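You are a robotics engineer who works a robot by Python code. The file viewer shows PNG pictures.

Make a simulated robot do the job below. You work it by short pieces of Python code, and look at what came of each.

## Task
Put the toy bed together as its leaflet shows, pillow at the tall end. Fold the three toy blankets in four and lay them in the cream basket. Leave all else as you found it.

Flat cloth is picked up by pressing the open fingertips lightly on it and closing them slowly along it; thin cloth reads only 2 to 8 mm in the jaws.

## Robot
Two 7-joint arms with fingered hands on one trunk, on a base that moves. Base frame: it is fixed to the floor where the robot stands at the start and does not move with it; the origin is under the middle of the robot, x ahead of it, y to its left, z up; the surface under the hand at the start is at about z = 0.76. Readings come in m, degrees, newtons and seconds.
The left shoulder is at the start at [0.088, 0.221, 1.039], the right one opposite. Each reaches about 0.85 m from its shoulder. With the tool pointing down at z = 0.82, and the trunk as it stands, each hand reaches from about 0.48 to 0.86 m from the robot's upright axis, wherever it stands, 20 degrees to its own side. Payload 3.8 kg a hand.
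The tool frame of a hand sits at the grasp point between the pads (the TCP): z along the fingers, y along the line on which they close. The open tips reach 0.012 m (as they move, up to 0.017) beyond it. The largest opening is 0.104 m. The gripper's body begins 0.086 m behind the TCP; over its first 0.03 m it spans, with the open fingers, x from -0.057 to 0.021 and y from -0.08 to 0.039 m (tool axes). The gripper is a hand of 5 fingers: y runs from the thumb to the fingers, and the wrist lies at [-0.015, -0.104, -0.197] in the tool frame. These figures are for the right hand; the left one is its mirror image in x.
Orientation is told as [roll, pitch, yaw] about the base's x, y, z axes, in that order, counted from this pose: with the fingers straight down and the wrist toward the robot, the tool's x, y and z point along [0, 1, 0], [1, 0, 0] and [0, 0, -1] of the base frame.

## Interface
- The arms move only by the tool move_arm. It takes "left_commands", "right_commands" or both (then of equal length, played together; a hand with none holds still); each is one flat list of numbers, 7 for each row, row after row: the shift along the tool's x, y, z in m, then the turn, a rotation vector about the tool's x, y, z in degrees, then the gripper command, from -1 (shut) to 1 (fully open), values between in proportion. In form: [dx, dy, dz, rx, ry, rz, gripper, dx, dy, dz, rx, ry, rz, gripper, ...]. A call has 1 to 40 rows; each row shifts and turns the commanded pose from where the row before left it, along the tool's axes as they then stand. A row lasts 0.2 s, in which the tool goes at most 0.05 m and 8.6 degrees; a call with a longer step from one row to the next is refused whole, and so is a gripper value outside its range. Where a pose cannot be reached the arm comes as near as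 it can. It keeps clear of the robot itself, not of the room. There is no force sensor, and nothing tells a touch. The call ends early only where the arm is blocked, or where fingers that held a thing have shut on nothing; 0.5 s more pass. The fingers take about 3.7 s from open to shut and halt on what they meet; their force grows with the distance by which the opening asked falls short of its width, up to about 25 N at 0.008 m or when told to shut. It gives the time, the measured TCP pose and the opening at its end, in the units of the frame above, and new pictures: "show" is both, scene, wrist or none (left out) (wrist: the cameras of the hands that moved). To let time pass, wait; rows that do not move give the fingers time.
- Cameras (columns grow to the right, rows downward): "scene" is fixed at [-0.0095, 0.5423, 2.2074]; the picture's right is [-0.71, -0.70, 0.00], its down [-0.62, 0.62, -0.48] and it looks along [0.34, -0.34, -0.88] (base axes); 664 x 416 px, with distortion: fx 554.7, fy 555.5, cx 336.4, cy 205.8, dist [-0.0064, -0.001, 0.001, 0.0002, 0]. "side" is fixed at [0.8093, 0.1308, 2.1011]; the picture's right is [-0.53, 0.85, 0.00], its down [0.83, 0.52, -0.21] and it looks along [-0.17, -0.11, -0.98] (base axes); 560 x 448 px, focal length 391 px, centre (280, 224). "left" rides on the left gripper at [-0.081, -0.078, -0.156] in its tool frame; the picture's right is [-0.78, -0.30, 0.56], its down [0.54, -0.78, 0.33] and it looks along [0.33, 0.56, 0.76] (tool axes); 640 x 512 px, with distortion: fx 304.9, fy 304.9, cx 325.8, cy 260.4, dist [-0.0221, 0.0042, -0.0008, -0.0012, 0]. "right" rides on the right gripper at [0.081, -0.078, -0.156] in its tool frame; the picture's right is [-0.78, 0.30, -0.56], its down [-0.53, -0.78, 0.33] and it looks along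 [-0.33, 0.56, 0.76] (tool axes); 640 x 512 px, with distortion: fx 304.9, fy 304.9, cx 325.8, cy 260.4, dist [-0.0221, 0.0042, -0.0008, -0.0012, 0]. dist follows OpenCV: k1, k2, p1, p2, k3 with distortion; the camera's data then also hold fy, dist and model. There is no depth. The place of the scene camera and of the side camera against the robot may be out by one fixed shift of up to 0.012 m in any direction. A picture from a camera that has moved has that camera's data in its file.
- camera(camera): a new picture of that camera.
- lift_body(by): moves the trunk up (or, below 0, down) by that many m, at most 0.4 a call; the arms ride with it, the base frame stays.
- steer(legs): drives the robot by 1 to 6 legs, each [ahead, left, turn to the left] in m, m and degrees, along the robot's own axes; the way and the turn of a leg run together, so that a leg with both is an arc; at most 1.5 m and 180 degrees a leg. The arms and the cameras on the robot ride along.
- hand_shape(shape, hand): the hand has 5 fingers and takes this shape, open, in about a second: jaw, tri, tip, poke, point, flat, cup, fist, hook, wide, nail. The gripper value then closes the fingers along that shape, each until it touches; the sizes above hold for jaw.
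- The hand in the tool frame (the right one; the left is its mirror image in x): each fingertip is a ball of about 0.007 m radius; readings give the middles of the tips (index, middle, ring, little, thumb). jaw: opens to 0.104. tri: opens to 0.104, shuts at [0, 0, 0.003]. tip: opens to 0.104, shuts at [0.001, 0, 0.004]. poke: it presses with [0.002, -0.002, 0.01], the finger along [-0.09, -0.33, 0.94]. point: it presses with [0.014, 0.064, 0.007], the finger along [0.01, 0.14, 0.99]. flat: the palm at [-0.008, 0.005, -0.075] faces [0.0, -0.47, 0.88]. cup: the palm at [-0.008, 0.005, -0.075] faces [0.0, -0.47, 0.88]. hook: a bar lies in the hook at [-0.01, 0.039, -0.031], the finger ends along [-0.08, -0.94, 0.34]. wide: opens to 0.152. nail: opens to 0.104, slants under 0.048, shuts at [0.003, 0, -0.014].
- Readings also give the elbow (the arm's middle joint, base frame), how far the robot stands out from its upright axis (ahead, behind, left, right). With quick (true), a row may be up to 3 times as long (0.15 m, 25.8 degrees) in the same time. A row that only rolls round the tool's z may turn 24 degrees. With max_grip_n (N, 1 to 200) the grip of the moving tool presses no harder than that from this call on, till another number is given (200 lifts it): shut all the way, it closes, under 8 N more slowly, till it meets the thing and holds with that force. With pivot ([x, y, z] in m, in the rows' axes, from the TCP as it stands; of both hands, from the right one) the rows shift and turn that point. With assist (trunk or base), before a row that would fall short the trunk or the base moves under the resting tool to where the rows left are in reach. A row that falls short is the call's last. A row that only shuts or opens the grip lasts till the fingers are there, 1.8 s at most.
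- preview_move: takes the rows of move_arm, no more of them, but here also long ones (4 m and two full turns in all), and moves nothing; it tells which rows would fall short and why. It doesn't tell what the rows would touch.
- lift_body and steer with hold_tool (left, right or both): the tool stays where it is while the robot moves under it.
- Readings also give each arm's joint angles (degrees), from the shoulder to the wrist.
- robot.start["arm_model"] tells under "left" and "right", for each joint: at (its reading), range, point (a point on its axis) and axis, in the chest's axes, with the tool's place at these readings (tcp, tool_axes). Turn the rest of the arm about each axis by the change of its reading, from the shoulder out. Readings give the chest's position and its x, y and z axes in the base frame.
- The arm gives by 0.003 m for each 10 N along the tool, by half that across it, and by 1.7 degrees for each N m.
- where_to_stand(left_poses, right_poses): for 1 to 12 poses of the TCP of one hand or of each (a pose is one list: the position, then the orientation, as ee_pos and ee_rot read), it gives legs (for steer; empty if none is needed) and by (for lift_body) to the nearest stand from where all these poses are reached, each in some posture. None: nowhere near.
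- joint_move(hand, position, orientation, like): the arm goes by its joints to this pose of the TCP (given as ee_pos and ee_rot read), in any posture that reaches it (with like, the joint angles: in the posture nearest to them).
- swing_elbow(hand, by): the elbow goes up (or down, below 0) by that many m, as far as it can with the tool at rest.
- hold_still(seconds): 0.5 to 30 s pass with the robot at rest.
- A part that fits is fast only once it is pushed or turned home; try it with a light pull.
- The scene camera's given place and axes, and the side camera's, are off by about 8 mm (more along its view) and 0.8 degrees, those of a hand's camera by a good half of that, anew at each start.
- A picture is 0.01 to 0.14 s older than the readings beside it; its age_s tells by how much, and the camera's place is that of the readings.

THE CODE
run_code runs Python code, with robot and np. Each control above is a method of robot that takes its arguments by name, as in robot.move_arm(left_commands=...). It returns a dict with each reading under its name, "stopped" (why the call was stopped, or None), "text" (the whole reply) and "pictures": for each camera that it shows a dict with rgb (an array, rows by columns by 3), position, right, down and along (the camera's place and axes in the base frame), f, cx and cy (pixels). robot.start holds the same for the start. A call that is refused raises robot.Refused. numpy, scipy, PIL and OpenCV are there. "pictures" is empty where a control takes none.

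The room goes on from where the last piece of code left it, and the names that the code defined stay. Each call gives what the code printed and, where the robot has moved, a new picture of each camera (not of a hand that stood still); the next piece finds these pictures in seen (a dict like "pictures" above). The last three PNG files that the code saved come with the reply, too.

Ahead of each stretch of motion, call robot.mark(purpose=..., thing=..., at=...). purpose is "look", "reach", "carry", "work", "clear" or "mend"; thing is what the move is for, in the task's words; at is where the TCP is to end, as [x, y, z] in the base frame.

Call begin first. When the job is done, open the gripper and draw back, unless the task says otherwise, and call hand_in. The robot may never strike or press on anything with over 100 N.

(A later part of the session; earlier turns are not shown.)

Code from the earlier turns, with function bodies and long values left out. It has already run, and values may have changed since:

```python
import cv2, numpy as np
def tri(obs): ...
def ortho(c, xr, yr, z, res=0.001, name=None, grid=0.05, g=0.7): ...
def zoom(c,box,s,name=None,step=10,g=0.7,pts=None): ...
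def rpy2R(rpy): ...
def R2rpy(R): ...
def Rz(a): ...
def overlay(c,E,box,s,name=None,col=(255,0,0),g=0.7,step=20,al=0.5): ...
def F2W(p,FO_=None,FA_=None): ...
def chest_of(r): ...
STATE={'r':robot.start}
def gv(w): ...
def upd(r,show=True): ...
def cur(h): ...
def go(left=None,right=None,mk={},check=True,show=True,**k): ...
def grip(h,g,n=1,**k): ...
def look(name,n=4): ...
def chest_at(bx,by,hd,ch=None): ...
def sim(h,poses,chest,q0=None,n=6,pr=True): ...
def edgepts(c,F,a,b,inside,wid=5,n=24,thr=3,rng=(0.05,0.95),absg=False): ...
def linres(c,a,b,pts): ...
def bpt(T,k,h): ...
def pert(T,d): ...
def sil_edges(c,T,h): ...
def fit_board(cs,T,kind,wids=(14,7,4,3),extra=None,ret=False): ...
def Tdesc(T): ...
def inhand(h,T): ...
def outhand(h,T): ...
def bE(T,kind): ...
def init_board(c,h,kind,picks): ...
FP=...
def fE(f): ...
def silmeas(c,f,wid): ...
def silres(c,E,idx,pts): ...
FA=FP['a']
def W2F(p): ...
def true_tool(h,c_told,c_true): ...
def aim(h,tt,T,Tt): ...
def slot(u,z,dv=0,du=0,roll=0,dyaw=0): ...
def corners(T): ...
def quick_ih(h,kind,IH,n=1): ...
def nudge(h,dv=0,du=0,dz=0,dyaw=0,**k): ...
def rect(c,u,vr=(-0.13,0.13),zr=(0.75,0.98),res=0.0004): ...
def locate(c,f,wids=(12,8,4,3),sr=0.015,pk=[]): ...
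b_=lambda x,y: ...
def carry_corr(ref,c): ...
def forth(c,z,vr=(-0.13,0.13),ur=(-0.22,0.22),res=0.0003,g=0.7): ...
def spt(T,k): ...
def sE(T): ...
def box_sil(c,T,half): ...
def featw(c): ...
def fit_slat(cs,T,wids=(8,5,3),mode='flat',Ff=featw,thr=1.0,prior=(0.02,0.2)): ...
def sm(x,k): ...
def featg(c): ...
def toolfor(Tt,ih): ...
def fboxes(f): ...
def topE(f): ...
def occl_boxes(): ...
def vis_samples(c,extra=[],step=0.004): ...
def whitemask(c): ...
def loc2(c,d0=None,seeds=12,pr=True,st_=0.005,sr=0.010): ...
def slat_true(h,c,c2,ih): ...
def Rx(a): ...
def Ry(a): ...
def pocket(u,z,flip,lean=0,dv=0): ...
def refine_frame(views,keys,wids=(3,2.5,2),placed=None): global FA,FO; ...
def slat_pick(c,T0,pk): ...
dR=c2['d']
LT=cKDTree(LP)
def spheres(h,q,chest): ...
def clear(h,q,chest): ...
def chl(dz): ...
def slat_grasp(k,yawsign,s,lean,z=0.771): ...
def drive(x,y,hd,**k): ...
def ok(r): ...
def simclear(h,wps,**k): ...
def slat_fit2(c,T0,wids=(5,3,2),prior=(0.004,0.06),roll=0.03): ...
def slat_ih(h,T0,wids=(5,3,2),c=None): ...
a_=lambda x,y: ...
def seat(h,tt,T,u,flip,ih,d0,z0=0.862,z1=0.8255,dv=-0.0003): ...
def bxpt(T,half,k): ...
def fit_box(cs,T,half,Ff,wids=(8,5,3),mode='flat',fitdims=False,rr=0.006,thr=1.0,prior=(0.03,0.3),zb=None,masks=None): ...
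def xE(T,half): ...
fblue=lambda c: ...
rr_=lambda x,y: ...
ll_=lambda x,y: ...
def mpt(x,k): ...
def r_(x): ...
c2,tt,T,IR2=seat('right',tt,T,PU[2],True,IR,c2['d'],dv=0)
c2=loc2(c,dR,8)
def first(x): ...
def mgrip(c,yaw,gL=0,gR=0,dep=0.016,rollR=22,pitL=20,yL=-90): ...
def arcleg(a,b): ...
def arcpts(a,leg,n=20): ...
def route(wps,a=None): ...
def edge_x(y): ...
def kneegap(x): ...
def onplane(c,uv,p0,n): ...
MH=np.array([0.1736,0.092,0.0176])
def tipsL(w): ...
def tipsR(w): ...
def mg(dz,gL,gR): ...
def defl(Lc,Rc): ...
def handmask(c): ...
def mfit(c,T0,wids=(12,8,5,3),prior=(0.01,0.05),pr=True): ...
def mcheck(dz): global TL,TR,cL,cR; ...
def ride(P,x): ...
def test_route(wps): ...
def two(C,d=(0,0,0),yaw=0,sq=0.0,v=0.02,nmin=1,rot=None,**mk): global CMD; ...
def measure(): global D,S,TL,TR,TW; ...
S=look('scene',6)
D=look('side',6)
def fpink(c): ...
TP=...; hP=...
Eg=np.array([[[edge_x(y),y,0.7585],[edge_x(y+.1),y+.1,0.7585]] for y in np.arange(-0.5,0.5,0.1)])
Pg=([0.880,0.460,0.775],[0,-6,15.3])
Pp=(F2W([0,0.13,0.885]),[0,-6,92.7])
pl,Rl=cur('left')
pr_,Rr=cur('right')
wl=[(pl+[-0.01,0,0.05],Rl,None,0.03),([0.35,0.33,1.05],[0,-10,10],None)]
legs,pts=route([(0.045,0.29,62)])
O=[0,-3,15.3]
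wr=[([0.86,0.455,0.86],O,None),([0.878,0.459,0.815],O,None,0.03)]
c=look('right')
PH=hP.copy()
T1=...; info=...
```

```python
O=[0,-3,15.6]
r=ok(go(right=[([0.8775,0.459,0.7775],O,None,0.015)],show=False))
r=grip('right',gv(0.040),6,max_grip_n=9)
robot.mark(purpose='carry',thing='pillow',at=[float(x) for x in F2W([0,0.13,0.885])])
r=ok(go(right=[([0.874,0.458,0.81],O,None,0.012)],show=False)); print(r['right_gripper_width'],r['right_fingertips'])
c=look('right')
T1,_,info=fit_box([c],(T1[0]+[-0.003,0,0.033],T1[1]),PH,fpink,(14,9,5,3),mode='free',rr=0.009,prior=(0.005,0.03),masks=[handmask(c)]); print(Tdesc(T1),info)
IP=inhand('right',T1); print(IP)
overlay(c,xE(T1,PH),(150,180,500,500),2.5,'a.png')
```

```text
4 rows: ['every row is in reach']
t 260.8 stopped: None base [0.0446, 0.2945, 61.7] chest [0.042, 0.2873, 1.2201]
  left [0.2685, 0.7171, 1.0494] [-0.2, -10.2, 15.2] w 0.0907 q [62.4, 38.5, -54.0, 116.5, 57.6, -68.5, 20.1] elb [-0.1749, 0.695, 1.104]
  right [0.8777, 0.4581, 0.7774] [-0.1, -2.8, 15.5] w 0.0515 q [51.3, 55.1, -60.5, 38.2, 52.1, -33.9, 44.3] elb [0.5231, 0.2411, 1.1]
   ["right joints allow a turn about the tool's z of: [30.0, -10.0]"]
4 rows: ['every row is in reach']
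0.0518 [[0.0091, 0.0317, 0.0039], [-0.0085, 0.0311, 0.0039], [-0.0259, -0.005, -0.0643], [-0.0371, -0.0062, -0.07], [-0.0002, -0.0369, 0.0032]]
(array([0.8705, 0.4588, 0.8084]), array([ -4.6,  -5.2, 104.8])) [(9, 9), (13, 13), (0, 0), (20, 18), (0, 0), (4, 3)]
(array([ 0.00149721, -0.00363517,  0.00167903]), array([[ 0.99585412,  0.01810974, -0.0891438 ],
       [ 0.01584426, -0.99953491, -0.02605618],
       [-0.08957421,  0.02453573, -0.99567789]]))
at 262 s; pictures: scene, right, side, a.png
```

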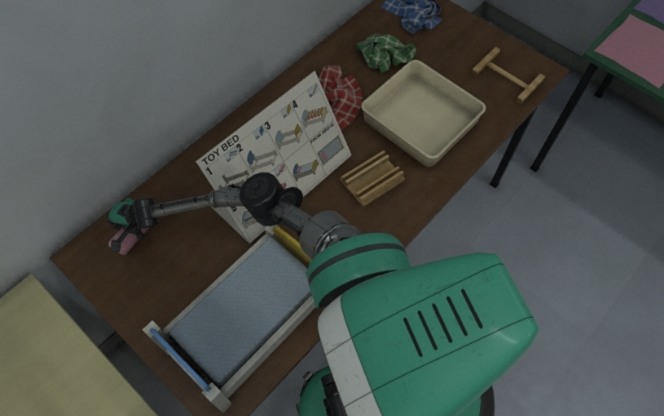

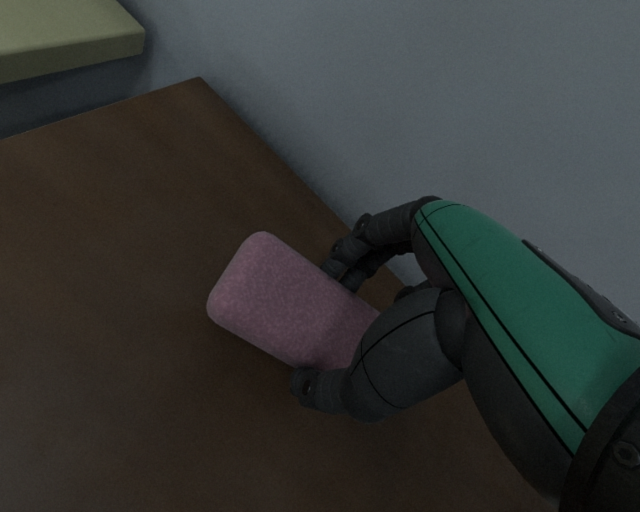

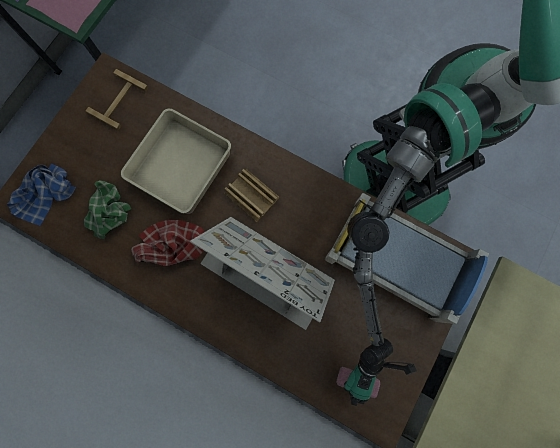

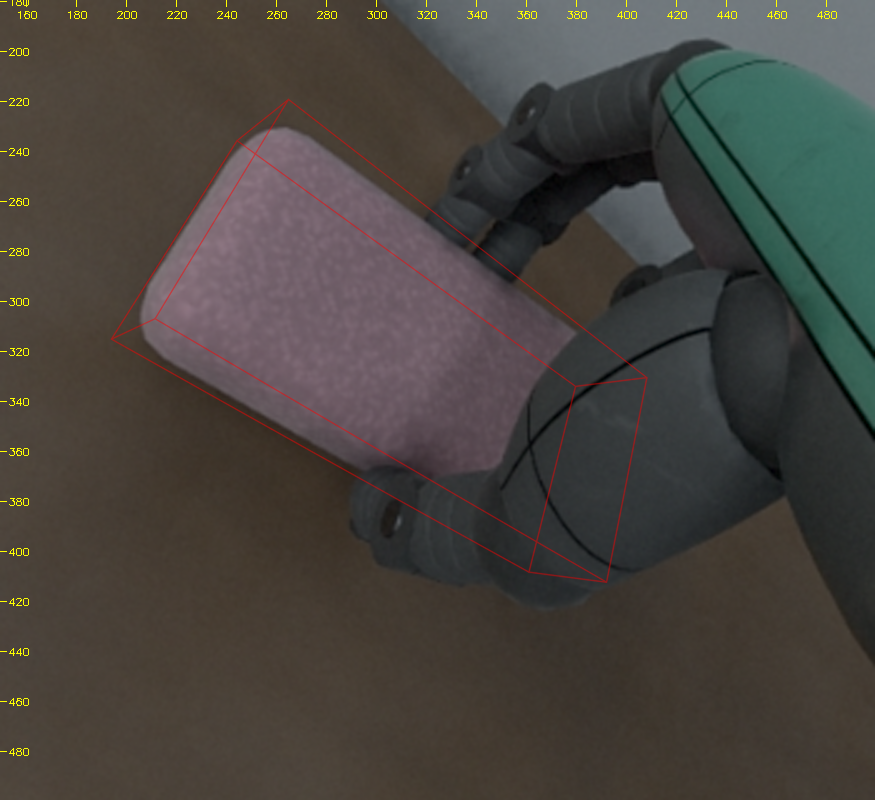

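```python
O2=[0,-5,90+FA+0.6]; p2=F2W([0.001,0.124,0.91])
wr=[([0.83,0.455,0.92],[0,-3,25],None),([0.60,0.46,0.96],[0,-4,75],None),(F2W([0.01,0.112,0.94]),O2,None),(p2,O2,None,0.02)]
simclear('right',wr)
r=ok(go(right=wr,blend=0.05))
c=look('right'); S=look('scene',6); D=look('side',6)
Tmb=(F2W([0.0015,-0.0005,0.8305+MH[2]]),Rz(92.5))
c2=loc2(c,dR,8)
T1,_,info=fit_box([c],outhand('right',IP),PH,fpink,(5,3),mode='free',rr=0.009,prior=(0.003,0.03),masks=[handmask(c)])
tt=true_tool('right',c,c2); print('tool in bed frame',W2F(tt[0]),R2rpy(tt[1])); Tp=(tt[0]+tt[1]@IP[0],tt[1]@IP[1]); print('pillow',W2F(Tp[0]),Tdesc(Tp))
overlay(c2,np.r_[xE(Tp,PH),xE(Tmb,MH),topE(FP)],(0,0,640,512),1.5,'a.png')
```

```text
[(0.102, 0.0), (0.103, 0.0), (0.111, 0.0), (0.129, 0.0), (0.133, 0.0), (0.136, 0.0), (0.142, 0.0), (0.151, 0.0), (0.164, 0.0), (0.178, 0.0), (0.19, 0.0), (0.209, 0.0), (0.233, 0.0), (0.258, 0.0), (0.276, 0.0), (0.274, 0.0), (0.269, 0.0)] [ 45.  96. -67. 133.  62. -27.  18.] [0.52 0.08 1.23]
16 rows: ['every row is in reach']
16 rows: ['every row is in reach']
t 265.7 stopped: None base [0.0446, 0.2945, 61.7] chest [0.0419, 0.2873, 1.2195]
  left [0.2684, 0.7171, 1.0495] [-0.2, -10.2, 15.2] w 0.0907 q [62.5, 38.5, -54.0, 116.6, 57.6, -68.6, 20.1] elb [-0.1749, 0.695, 1.104]
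  right [0.4582, 0.5011, 0.9103] [-0.1, -5.1, 93.4] w 0.0515 q [44.7, 96.9, -66.9, 133.2, 62.0, -26.3, 18.4] elb [0.515, 0.081, 1.231]
   ["right joints allow a turn about the tool's z of: [0.0, 0.0]"]
Traceback (most recent call last):
  File "code111", line 7, in <module>
    c2=loc2(c,dR,8)
  File "code49", line 38, in loc2
    P,Tn=vis_samples(adj(c,d0)); uv=proj(adj(c,d0),P); t=proj(adj(c,d0),P+Tn*1e-3)-uv; t/=np.linalg.norm(t,axis=1)[:,None]+1e-9; N=np.c_[-t[:,1],t[:,0]]
         ~~~~~~~~~~~^^^^^^^^^^^
  File "code49", line 9, in vis_samples
    LO=np.array([np.minimum(*b) for b in allB]); HI=np.array([np.maximum(*b) for b in allB])
                 ~~~~~~~~~~^^^^
ValueError: setting an array element with a sequence. The requested array has an inhomogeneous shape after 1 dimensions. The detected shape was (3,) + inhomogeneous part.
at 266 s; pictures: scene, right, side
```

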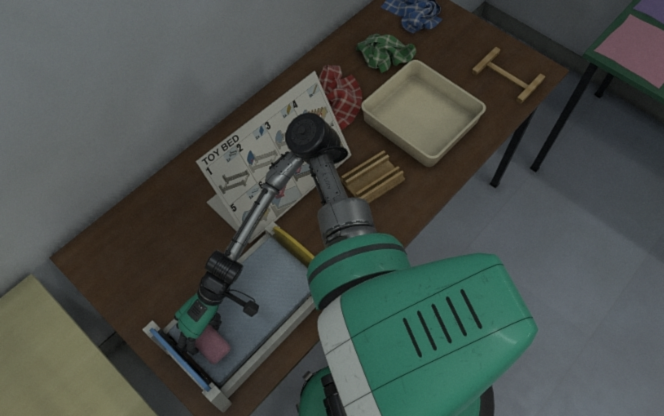

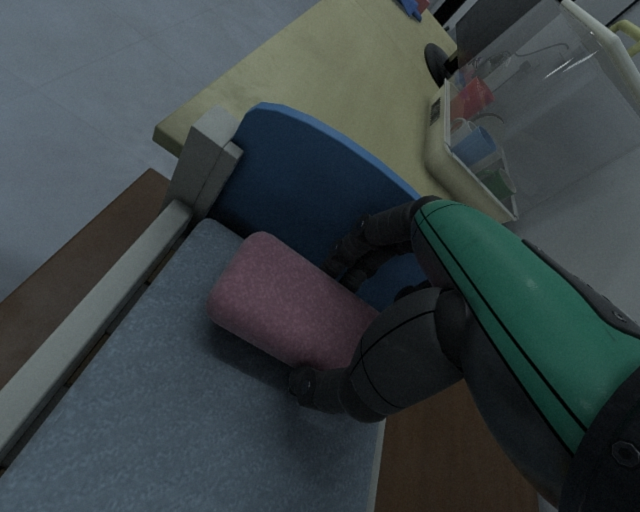

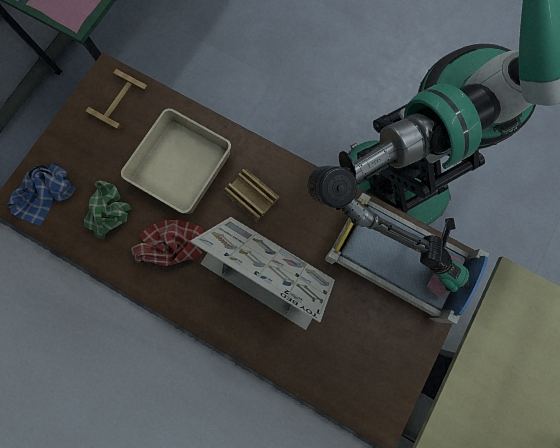

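```python
def occl_boxes(): return [(np.array([-0.0905,-0.174,0.8305]),np.array([0.0935,0.173,0.8657])),(np.array([-0.1,0.191,0.8]),np.array([0.1,0.201,0.95])),(np.array([-0.1,-0.201,0.8]),np.array([0.1,-0.191,0.89]))]
c2=loc2(c,dR,8)
tt=true_tool('right',c,c2); print('tool in bed frame',W2F(tt[0]),R2rpy(tt[1])); Tp=(tt[0]+tt[1]@IP[0],tt[1]@IP[1]); print('pillow',W2F(Tp[0]),Tdesc(Tp))
overlay(c2,np.r_[xE(Tp,PH),xE(Tmb,MH),topE(FP)],(0,0,640,512),1.5,'a.png')
```

```text
loc2 [ 2.9  1.2 -6.2] [0.24 0.1  0.17] 129 60 inl 47 [np.float64(-13.3), np.float64(-13.2), np.float64(-13.2)]
tool in bed frame [0.00316952 0.12483025 0.90436743] [-1.68479585e-02 -5.34753269e+00  9.35650783e+01]
pillow [0.00172268 0.12134629 0.90235648] (array([0.4593, 0.4996, 0.9024]), array([  -6.8,   -5.2, -176.9]))
at 266 s; pictures: a.png
```

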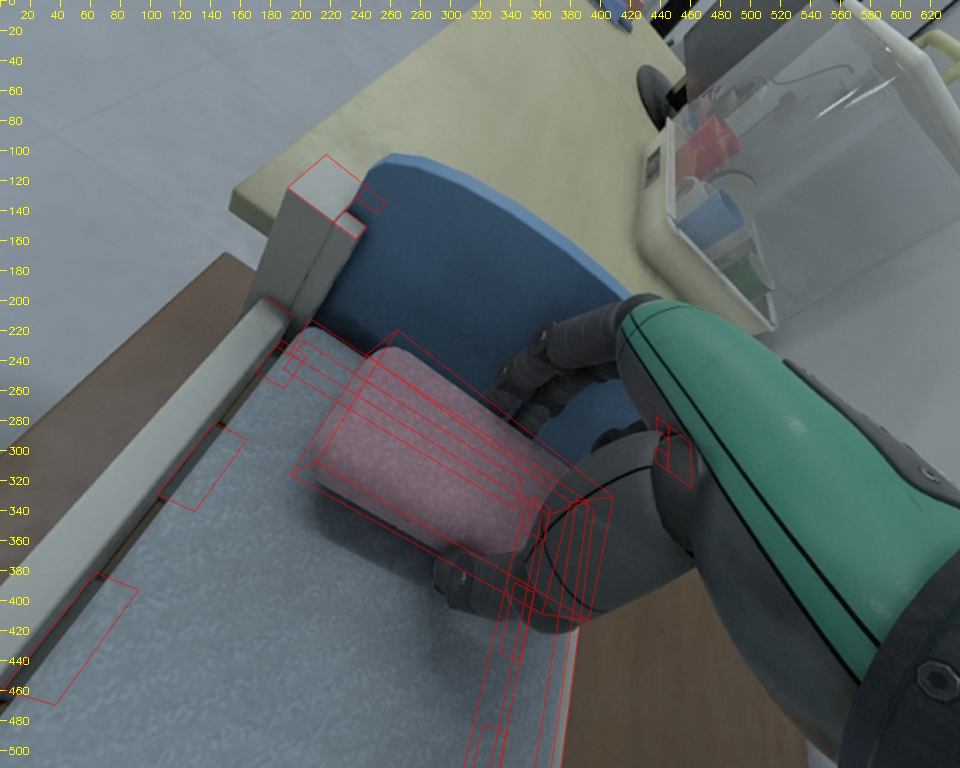

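```python
p,R=cur('right'); p3=p+Rz(FA)@[-0.0005,0.0055,-0.0215]; R3=rpy2R([0,-4,93.0])
r=ok(go(right=[(p3,R3,None,0.007)],show=False,check=False))
robot.mark(purpose='clear',thing='pillow',at=[0.47,0.45,1.03])
r=ok(go(right=[(p3,R3,gv(0.068))],nmin=5,check=False,show=False)); print(r['right_gripper_width'])
r=ok(go(right=[(p3+[0,-0.002,0.04],R3,None,0.018),([0.49,0.47,1.02],[0,-4,85],None)],blend=0.02))
c=look('right'); S=look('scene',6); D=look('side',6)
TPb,_,info=fit_box([S,D],(F2W([0,0.127,0.8795]),Rz(FA)),PH,lambda c:-fblue(c),(6,4,3),mode='flat',rr=0.009); print(W2F(TPb[0]),Tdesc(TPb),info)
overlay(S,xE(TPb,PH),(130,200,350,416),4.2,'b.png')
```

```text
0.0698
6 rows: ['every row is in reach']
t 271.1 stopped: None base [0.0446, 0.2945, 61.7] chest [0.0417, 0.2871, 1.221]
  left [0.2684, 0.7172, 1.0492] [-0.2, -10.2, 15.2] w 0.0907 q [62.3, 38.5, -54.1, 116.5, 57.5, -68.4, 20.1] elb [-0.1751, 0.694, 1.1051]
  right [0.4895, 0.4713, 1.0205] [0.0, -3.8, 85.1] w 0.0698 q [56.6, 112.0, -59.5, 138.9, 87.9, -36.5, 10.9] elb [0.4741, 0.0319, 1.2829]
   ["right joints allow a turn about the tool's z of: [10.0, -200.0]"]
[0.00340438 0.13162046 0.8795    ] (array([0.4605, 0.5099, 0.8795]), array([0. , 0. , 1.5])) [(30, 30), (30, 12), (20, 20), (20, 20), (4, 4), (4, 4), (18, 18), (12, 12), (8, 8), (20, 20), (0, 0), (4, 4)]
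at 271 s; pictures: scene, right, side, b.png
```

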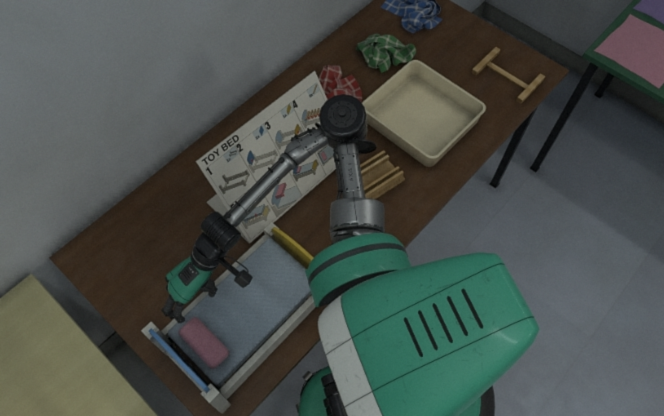

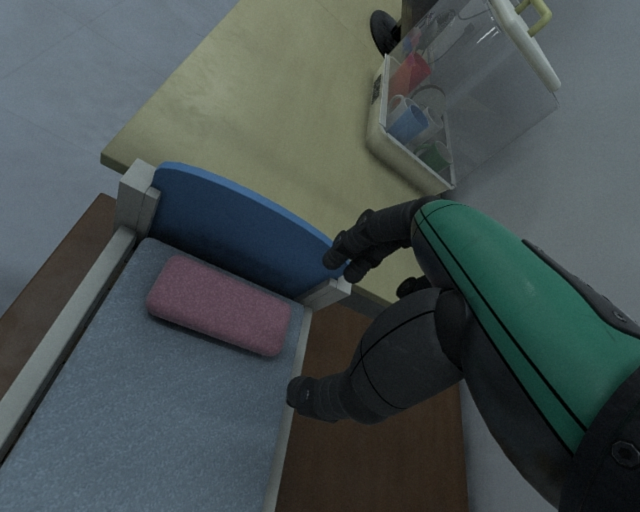

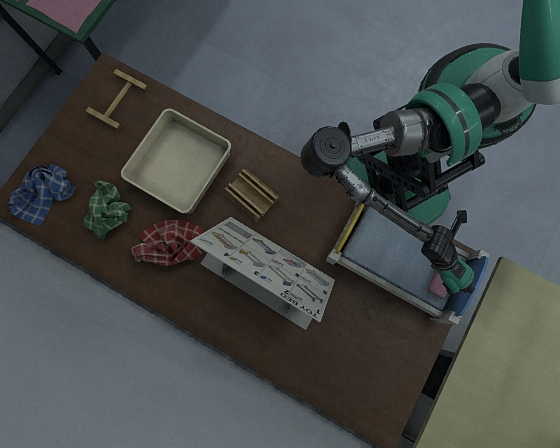

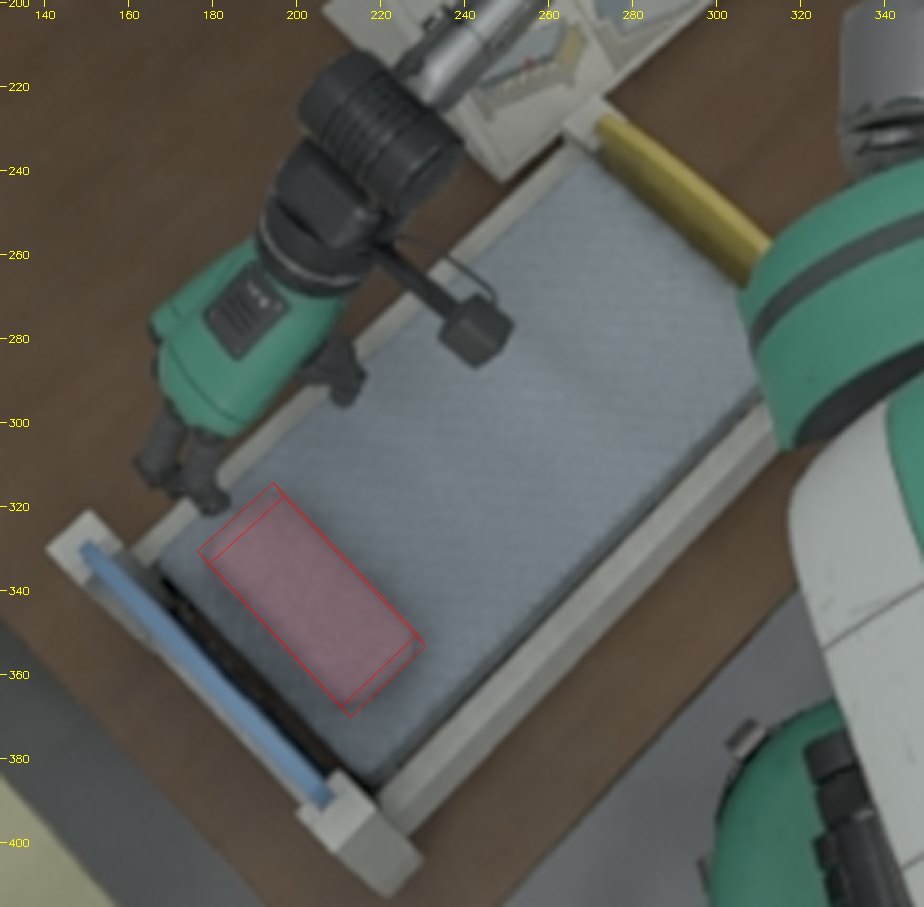

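```python
ortho(D,(0.3,1.1),(-1.0,-0.1),0.765,0.001,'a.png')
ortho(S,(0.3,1.1),(-1.0,-0.1),0.765,0.001,'b.png')
```

```text
at 271 s; pictures: a.png, b.png
```

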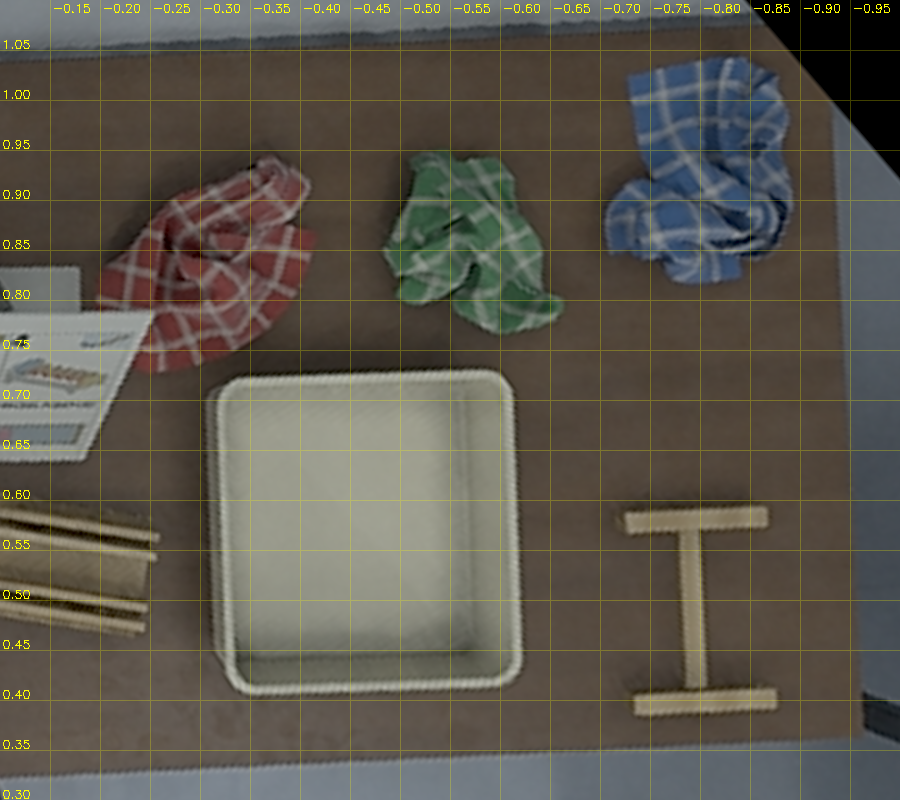

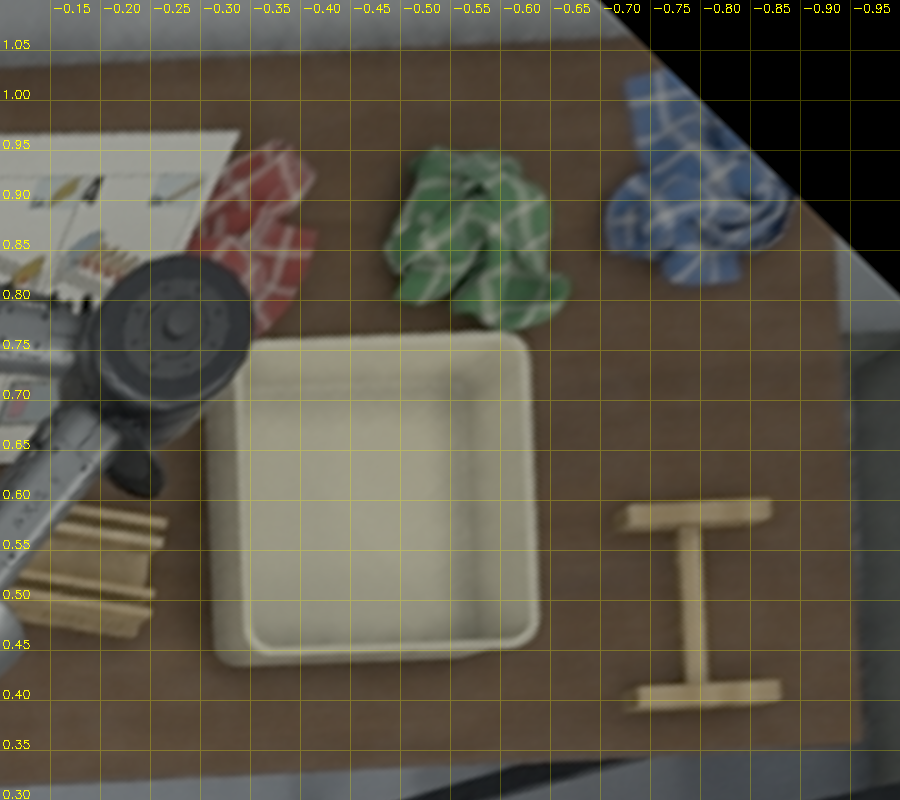

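```python
legs,pts=route([(0.0,0.10,12),(0.035,-0.50,-8)]); print(legs,min(kneegap(x) for x in pts))
r=STATE['r']; b0=np.array(r['robot x, y, heading']); ch0=chest_of(r)
SL,sl_=spheres('left',r['left_joint angles'],ch0); SR,sr_=spheres('right',r['right_joint angles'],ch0)
A=np.r_[SL,SR]; ra=np.r_[sl_,sr_]
print('leaflet',min((LT.query(ride(A,x))[0]-ra).min() for x in pts),'lowest',(A[:,2]-ra).min(), 'left max y at x>0.28',max(max([p[1] for p in ride(SL,x) if p[0]>0.28]+[0]) for x in pts))
robot.mark(purpose='reach',thing='blue blanket',at=[0.83,-0.83,0.78])
r=ok(upd(robot.steer(legs=legs)))
```

```text
[[-0.15721809497860237, -0.13302435402787777, -49.7], [0.014110510345889263, -0.6039173746417433, -20.0]] 0.06713324674965579
leaflet 0.20649573525349235 lowest 1.0234065657269078 left max y at x>0.28 0.7230951282288784
t 277.6 stopped: None base [0.0306, -0.5003, -8.4] chest [0.0221, -0.4987, 1.221]
  left [0.504, -0.5645, 1.0496] [-0.2, -10.3, -54.8] w 0.0907 q [62.3, 38.5, -54.1, 116.5, 57.5, -68.4, 20.1] elb [0.331, -0.1558, 1.1052]
  right [0.3486, -0.8558, 1.021] [0.0, -3.7, 15.1] w 0.0698 q [56.6, 112.0, -59.4, 139.0, 87.8, -36.6, 11.0] elb [-0.0692, -0.9928, 1.2832]
at 278 s; pictures: scene, right, left, side
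```

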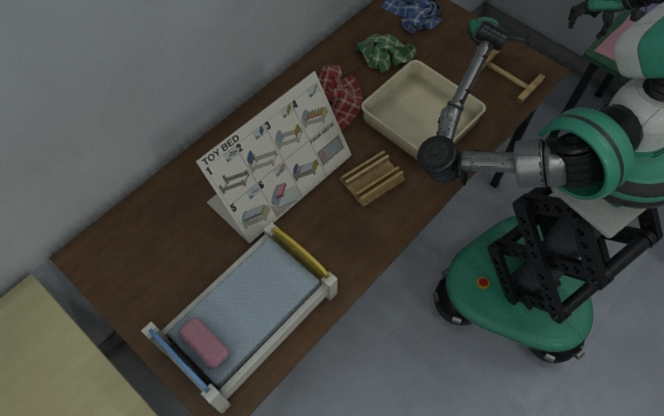

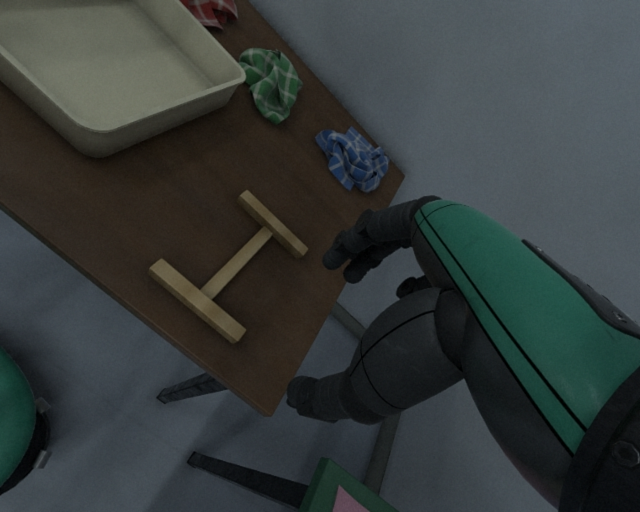

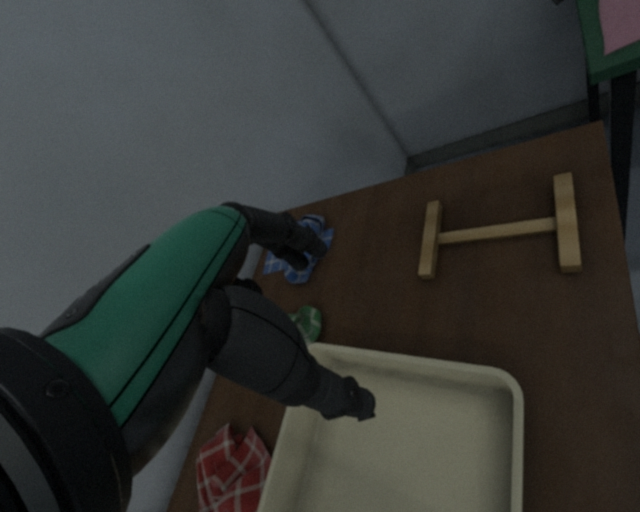

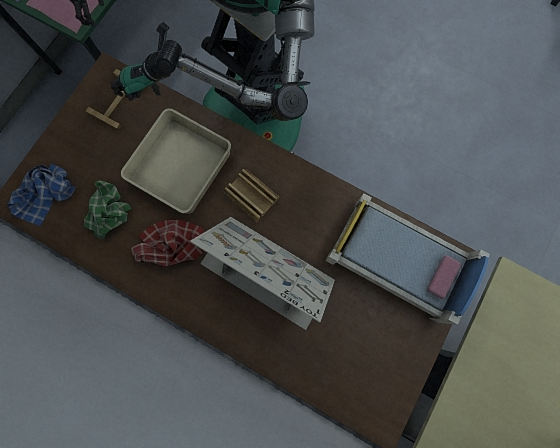

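```python
r=ok(upd(robot.lift_body(by=-0.16)))
print(r['trunk travel left (down, up)'] if 'trunk travel left (down, up)' in r else [k for k in r if 'trunk' in k])
legs,pts=route([(0.175,-0.53,-15)]); print(legs)
b0=np.array(r['robot x, y, heading']); ch0=chest_of(r)
SL,sl_=spheres('left',r['left_joint angles'],ch0); SR,sr_=spheres('right',r['right_joint angles'],ch0)
A=np.r_[SL,SR]; ra=np.r_[sl_,sr_]; low=(A[:,2]-ra).min()
print('leaflet',min((LT.query(ride(A,x))[0]-ra).min() for x in pts),'lowest',low)
if low>0.845: r=ok(upd(robot.steer(legs=legs)))
```

```text
t 280.2 stopped: None base [0.0304, -0.5001, -8.4] chest [0.0782, -0.5079, 1.0521]
  left [0.503, -0.5655, 0.8916] [-0.3, -10.4, -54.6] w 0.0907 q [62.5, 34.0, -41.8, 128.3, 51.8, -81.6, 21.9] elb [0.3681, -0.1781, 0.885]
  right [0.3544, -0.8573, 0.8216] [2.2, 1.5, 15.0] w 0.0698 q [54.5, 122.9, -53.9, 143.9, 95.9, -28.6, 6.6] elb [-0.025, -0.9769, 1.16]
[-0.132, 0.324]
[[0.14774062792937723, 4.430536247438678e-05, -6.6]]
leaflet 0.09999471417791145 lowest 0.8105374507920384
at 280 s; pictures: scene, right, left, side
```

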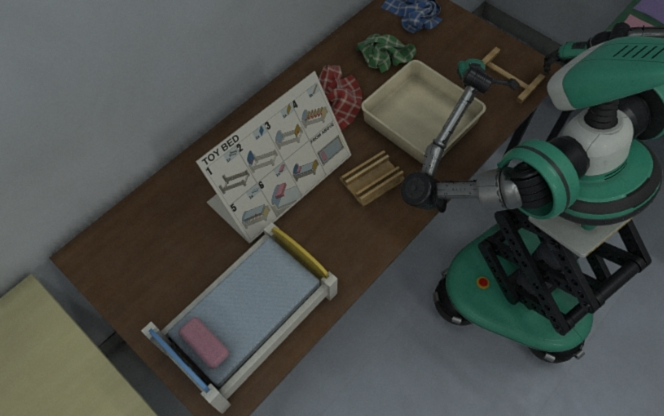

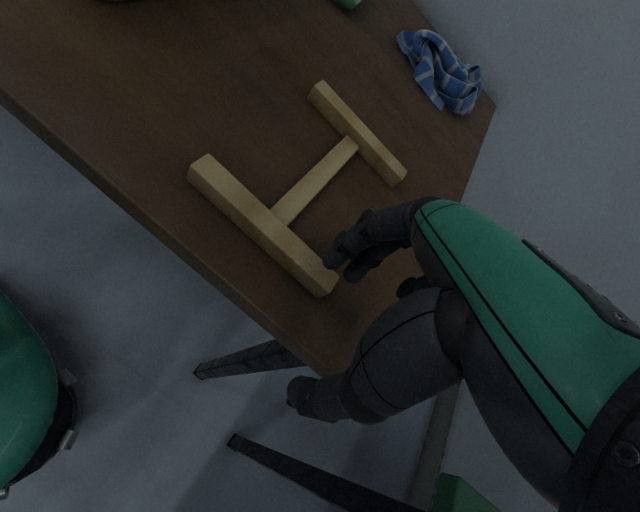

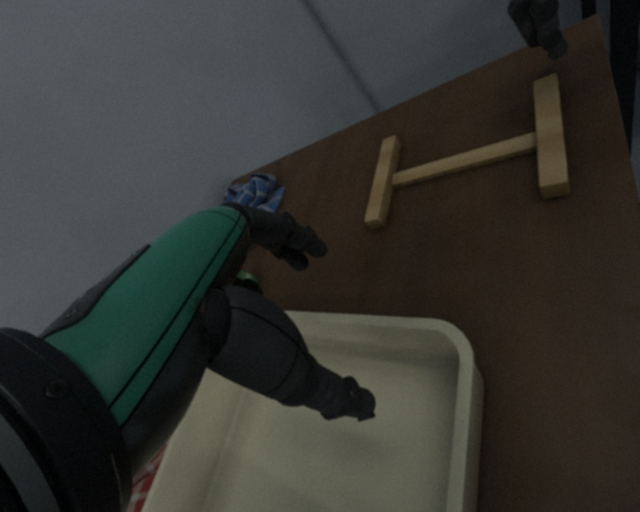

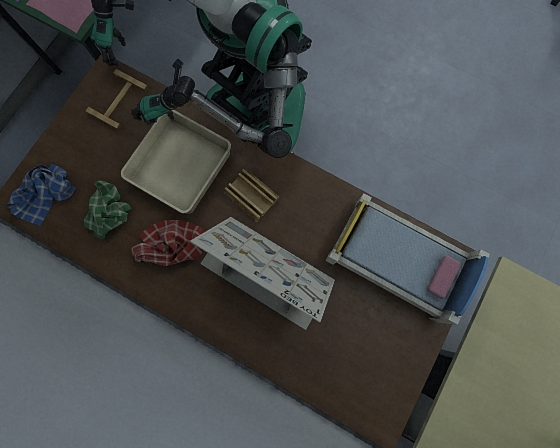

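```python
r=ok(go(left=[([0.60,-0.48,0.96],[0,-8,-28],gv(0.045))],right=[([0.43,-0.84,0.89],[0,-3,12],gv(0.045)),([0.65,-0.77,0.91],[0,-8,6],None)]))
r=ok(upd(robot.swing_elbow(hand='left',by=0.12)))
legs,pts=route([(0.175,-0.53,-15)])
b0=np.array(r['robot x, y, heading']); ch0=chest_of(r)
SL,sl_=spheres('left',r['left_joint angles'],ch0); SR,sr_=spheres('right',r['right_joint angles'],ch0)
A=np.r_[SL,SR]; ra=np.r_[sl_,sr_]; low=(A[:,2]-ra).min()
lf=min((LT.query(ride(A,x))[0]-ra).min() for x in pts); print('leaflet',lf,'lowest',low)
if low>0.845 and lf>0.04: r=ok(upd(robot.steer(legs=legs)))
```

```text
9 rows: ['every row is in reach']
t 283.2 stopped: None base [0.0306, -0.5002, -8.4] chest [0.0794, -0.5078, 1.0516]
  left [0.6015, -0.4793, 0.9581] [0.3, -8.1, -28.3] w 0.0457 q [73.6, 35.8, -35.5, 117.5, 48.5, -94.6, 32.3] elb [0.3909, -0.1708, 0.9299]
  right [0.6509, -0.7698, 0.9075] [0.1, -7.9, 5.9] w 0.0446 q [74.0, 41.6, -40.3, 100.0, 49.1, -78.5, 25.1] elb [0.2659, -0.94, 0.9391]
   ["left joints allow a turn about the tool's z of: [190.0, -160.0]", "right joints allow a turn about the tool's z of: [150.0, -110.0]"]
t 284.8 stopped: None base [0.0306, -0.5002, -8.4] chest [0.0794, -0.5078, 1.0514]
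  left [0.6012, -0.4796, 0.9576] [0.4, -7.8, -28.4] w 0.0457 q [106.3, 52.8, -73.6, 117.3, 66.2, -72.9, 46.1] elb [0.377, -0.1098, 1.0511]
  right [0.6513, -0.7699, 0.9079] [0.1, -7.9, 5.9] w 0.0446 q [74.2, 41.6, -40.3, 99.9, 49.1, -78.6, 25.0] elb [0.2659, -0.94, 0.9391]
leaflet 0.1400048284709531 lowest 0.8639585325184996
t 286.6 stopped: None base [0.1766, -0.5291, -14.9] chest [0.2235, -0.5431, 1.0514]
  left [0.7452, -0.5754, 0.9566] [0.3, -7.7, -35.0] w 0.0457 q [106.3, 52.7, -73.5, 117.2, 66.3, -73.0, 46.0] elb [0.563, -0.182, 1.051]
  right [0.7611, -0.8692, 0.9069] [0.1, -7.7, -0.7] w 0.0446 q [74.2, 41.6, -40.3, 99.9, 49.2, -78.6, 25.0] elb [0.3571, -0.9928, 0.939]
at 287 s; pictures: scene, right, left, side
```

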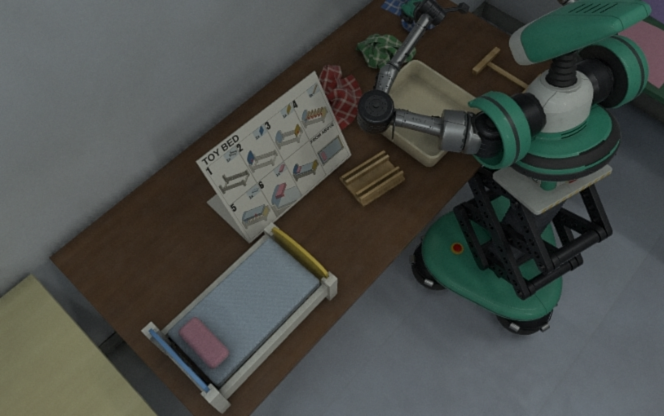

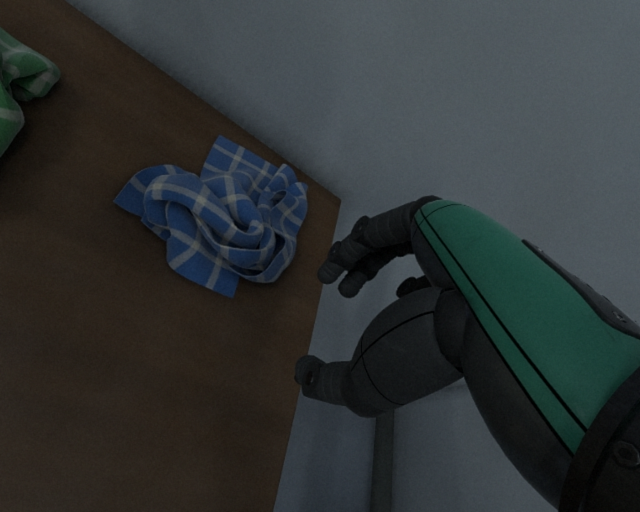

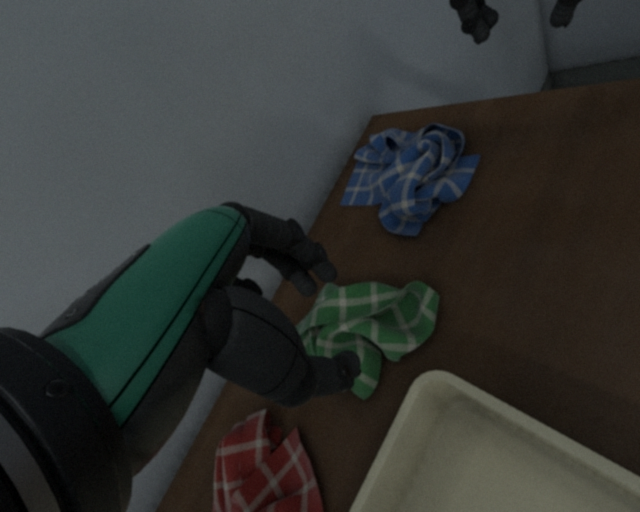

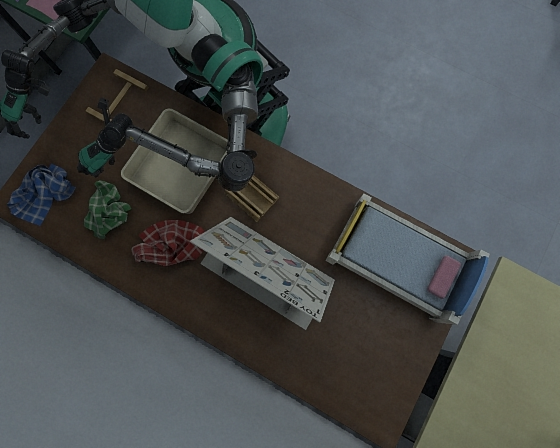

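```python
cR=look('right',10); cL=look('left',10); D=look('side',10)
BV=dict(cR=cR,cL=cL,D=D)
def zb(c,box,s,name,gain=2.0,step=20):
    c2=dict(c); c2['rgb']=np.clip(c['rgb'].astype(np.float32)*gain,0,255); zoom(c2,box,s,name,step=step,g=0.85)
zb(cR,(100,120,320,310),5,'a.png',2.0); zb(cL,(330,110,490,250),6.5,'b.png',2.0); zb(D,(0,155,85,232),11,'c.png',1.6,10)
```

```text
at 287 s; pictures: a.png, b.png, c.png
```

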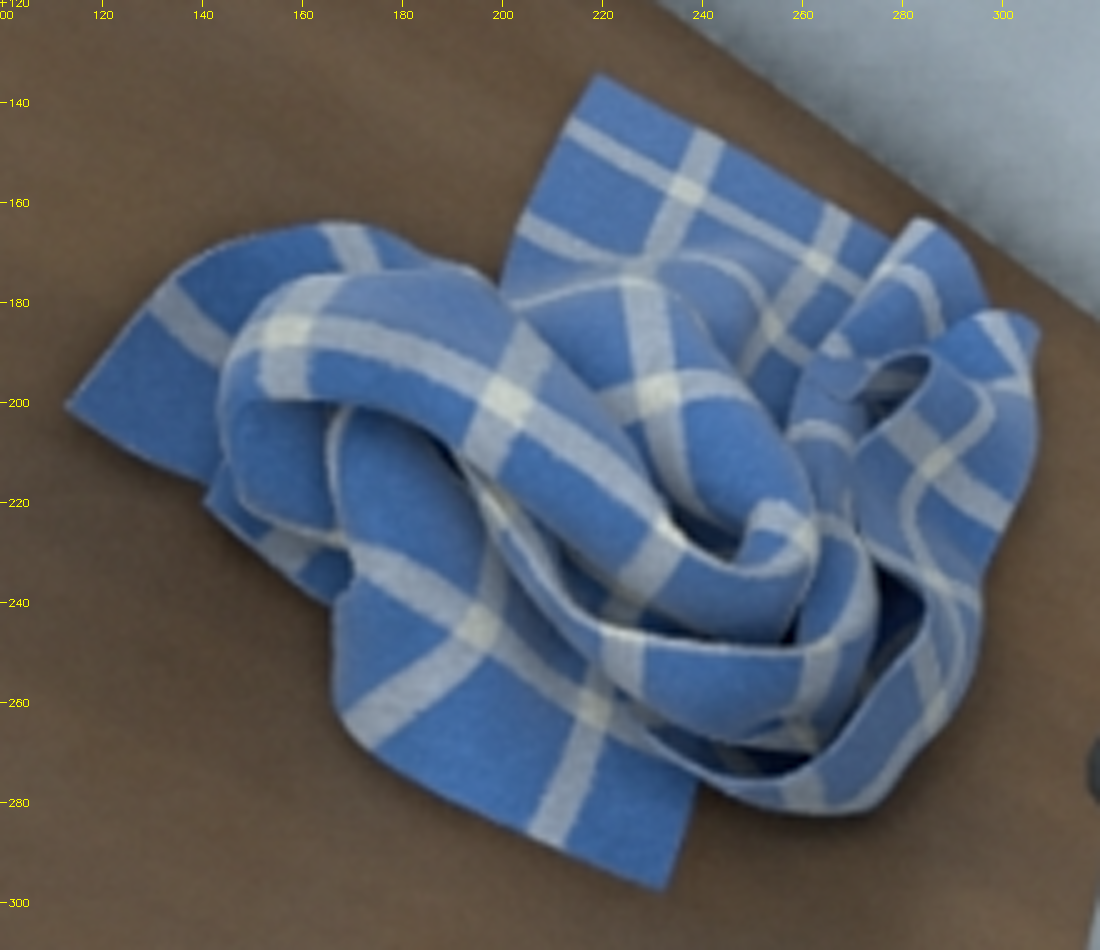

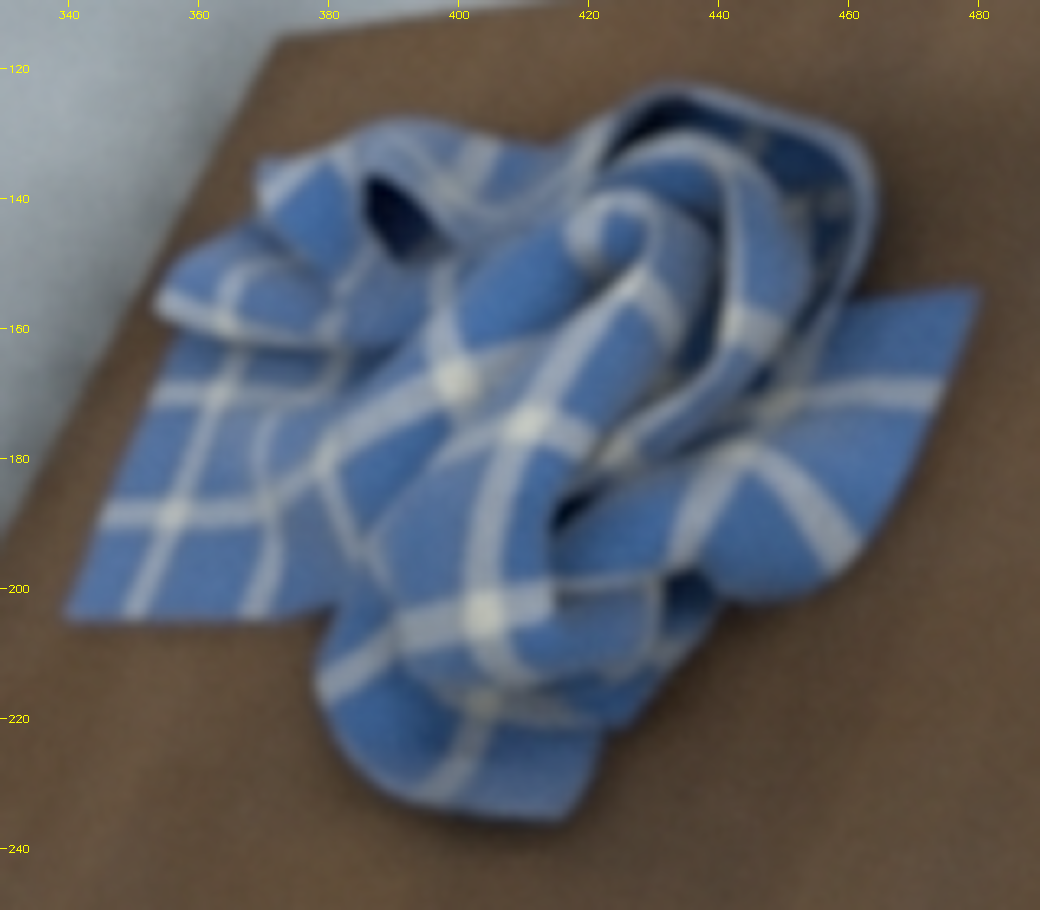

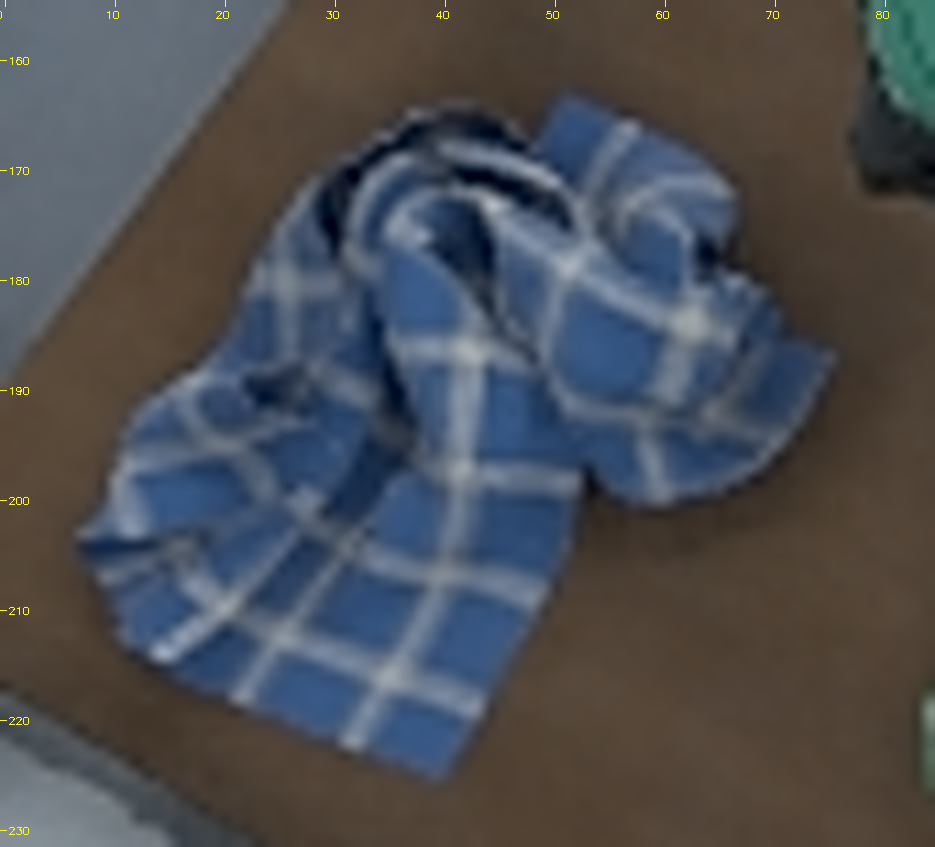

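```python
for nm,a,b,d in(('A',(219.3,134),(339.5,204.3),(40,225.5)),('B',(112.5,200.5),(416,235.8),(75.7,186.5)),('C',(233,297.5),(480,153.8),(51.3,163))):
    print(nm,tri([(cR,a),(cL,b)]),tri([(cR,a),(D,d)]),tri([(cL,b),(D,d)]))
def ob(c,xr,yr,z,res,name,gain=2.0,grid=0.02):
    c2=dict(c); c2['rgb']=np.clip(c['rgb'].astype(np.float32)*gain,0,255).astype(np.uint8); return ortho(c2,xr,yr,z,res,name,grid,g=0.85)
ob(cR,(0.78,1.0),(-0.9,-0.66),0.767,0.00025,'a.png'); ob(cL,(0.78,1.0),(-0.9,-0.66),0.766,0.00025,'b.png');
```

```text
A (array([ 1.02063637, -0.72699657,  0.76665697]), [[-0.4, 0.6], [-0.5, -0.3]]) (array([ 1.02364141, -0.72630828,  0.76510586]), [[-0.3, 0.1], [-0.1, -0.0]]) (array([ 1.02391525, -0.72807014,  0.76245873]), [[0.0, 0.2], [-0.1, -0.0]])
B (array([ 0.8415255 , -0.70288424,  0.77735208]), [[-0.7, 1.1], [-0.8, -0.3]]) (array([ 0.84423585, -0.70241826,  0.7760462 ]), [[0.6, -0.2], [0.2, -0.0]]) (array([ 0.8446651 , -0.70541257,  0.77124565]), [[-0.0, -0.3], [0.1, 0.0]])
C (array([ 0.81996478, -0.83867275,  0.76906265]), [[-0.0, 0.0], [-0.0, -0.0]]) (array([ 0.82220664, -0.83945323,  0.76532254]), [[0.2, -0.1], [0.1, -0.0]]) (array([ 0.82226547, -0.84092611,  0.76487722]), [[-0.2, 0.6], [-0.2, -0.1]])
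at 287 s; pictures: a.png, b.png
```

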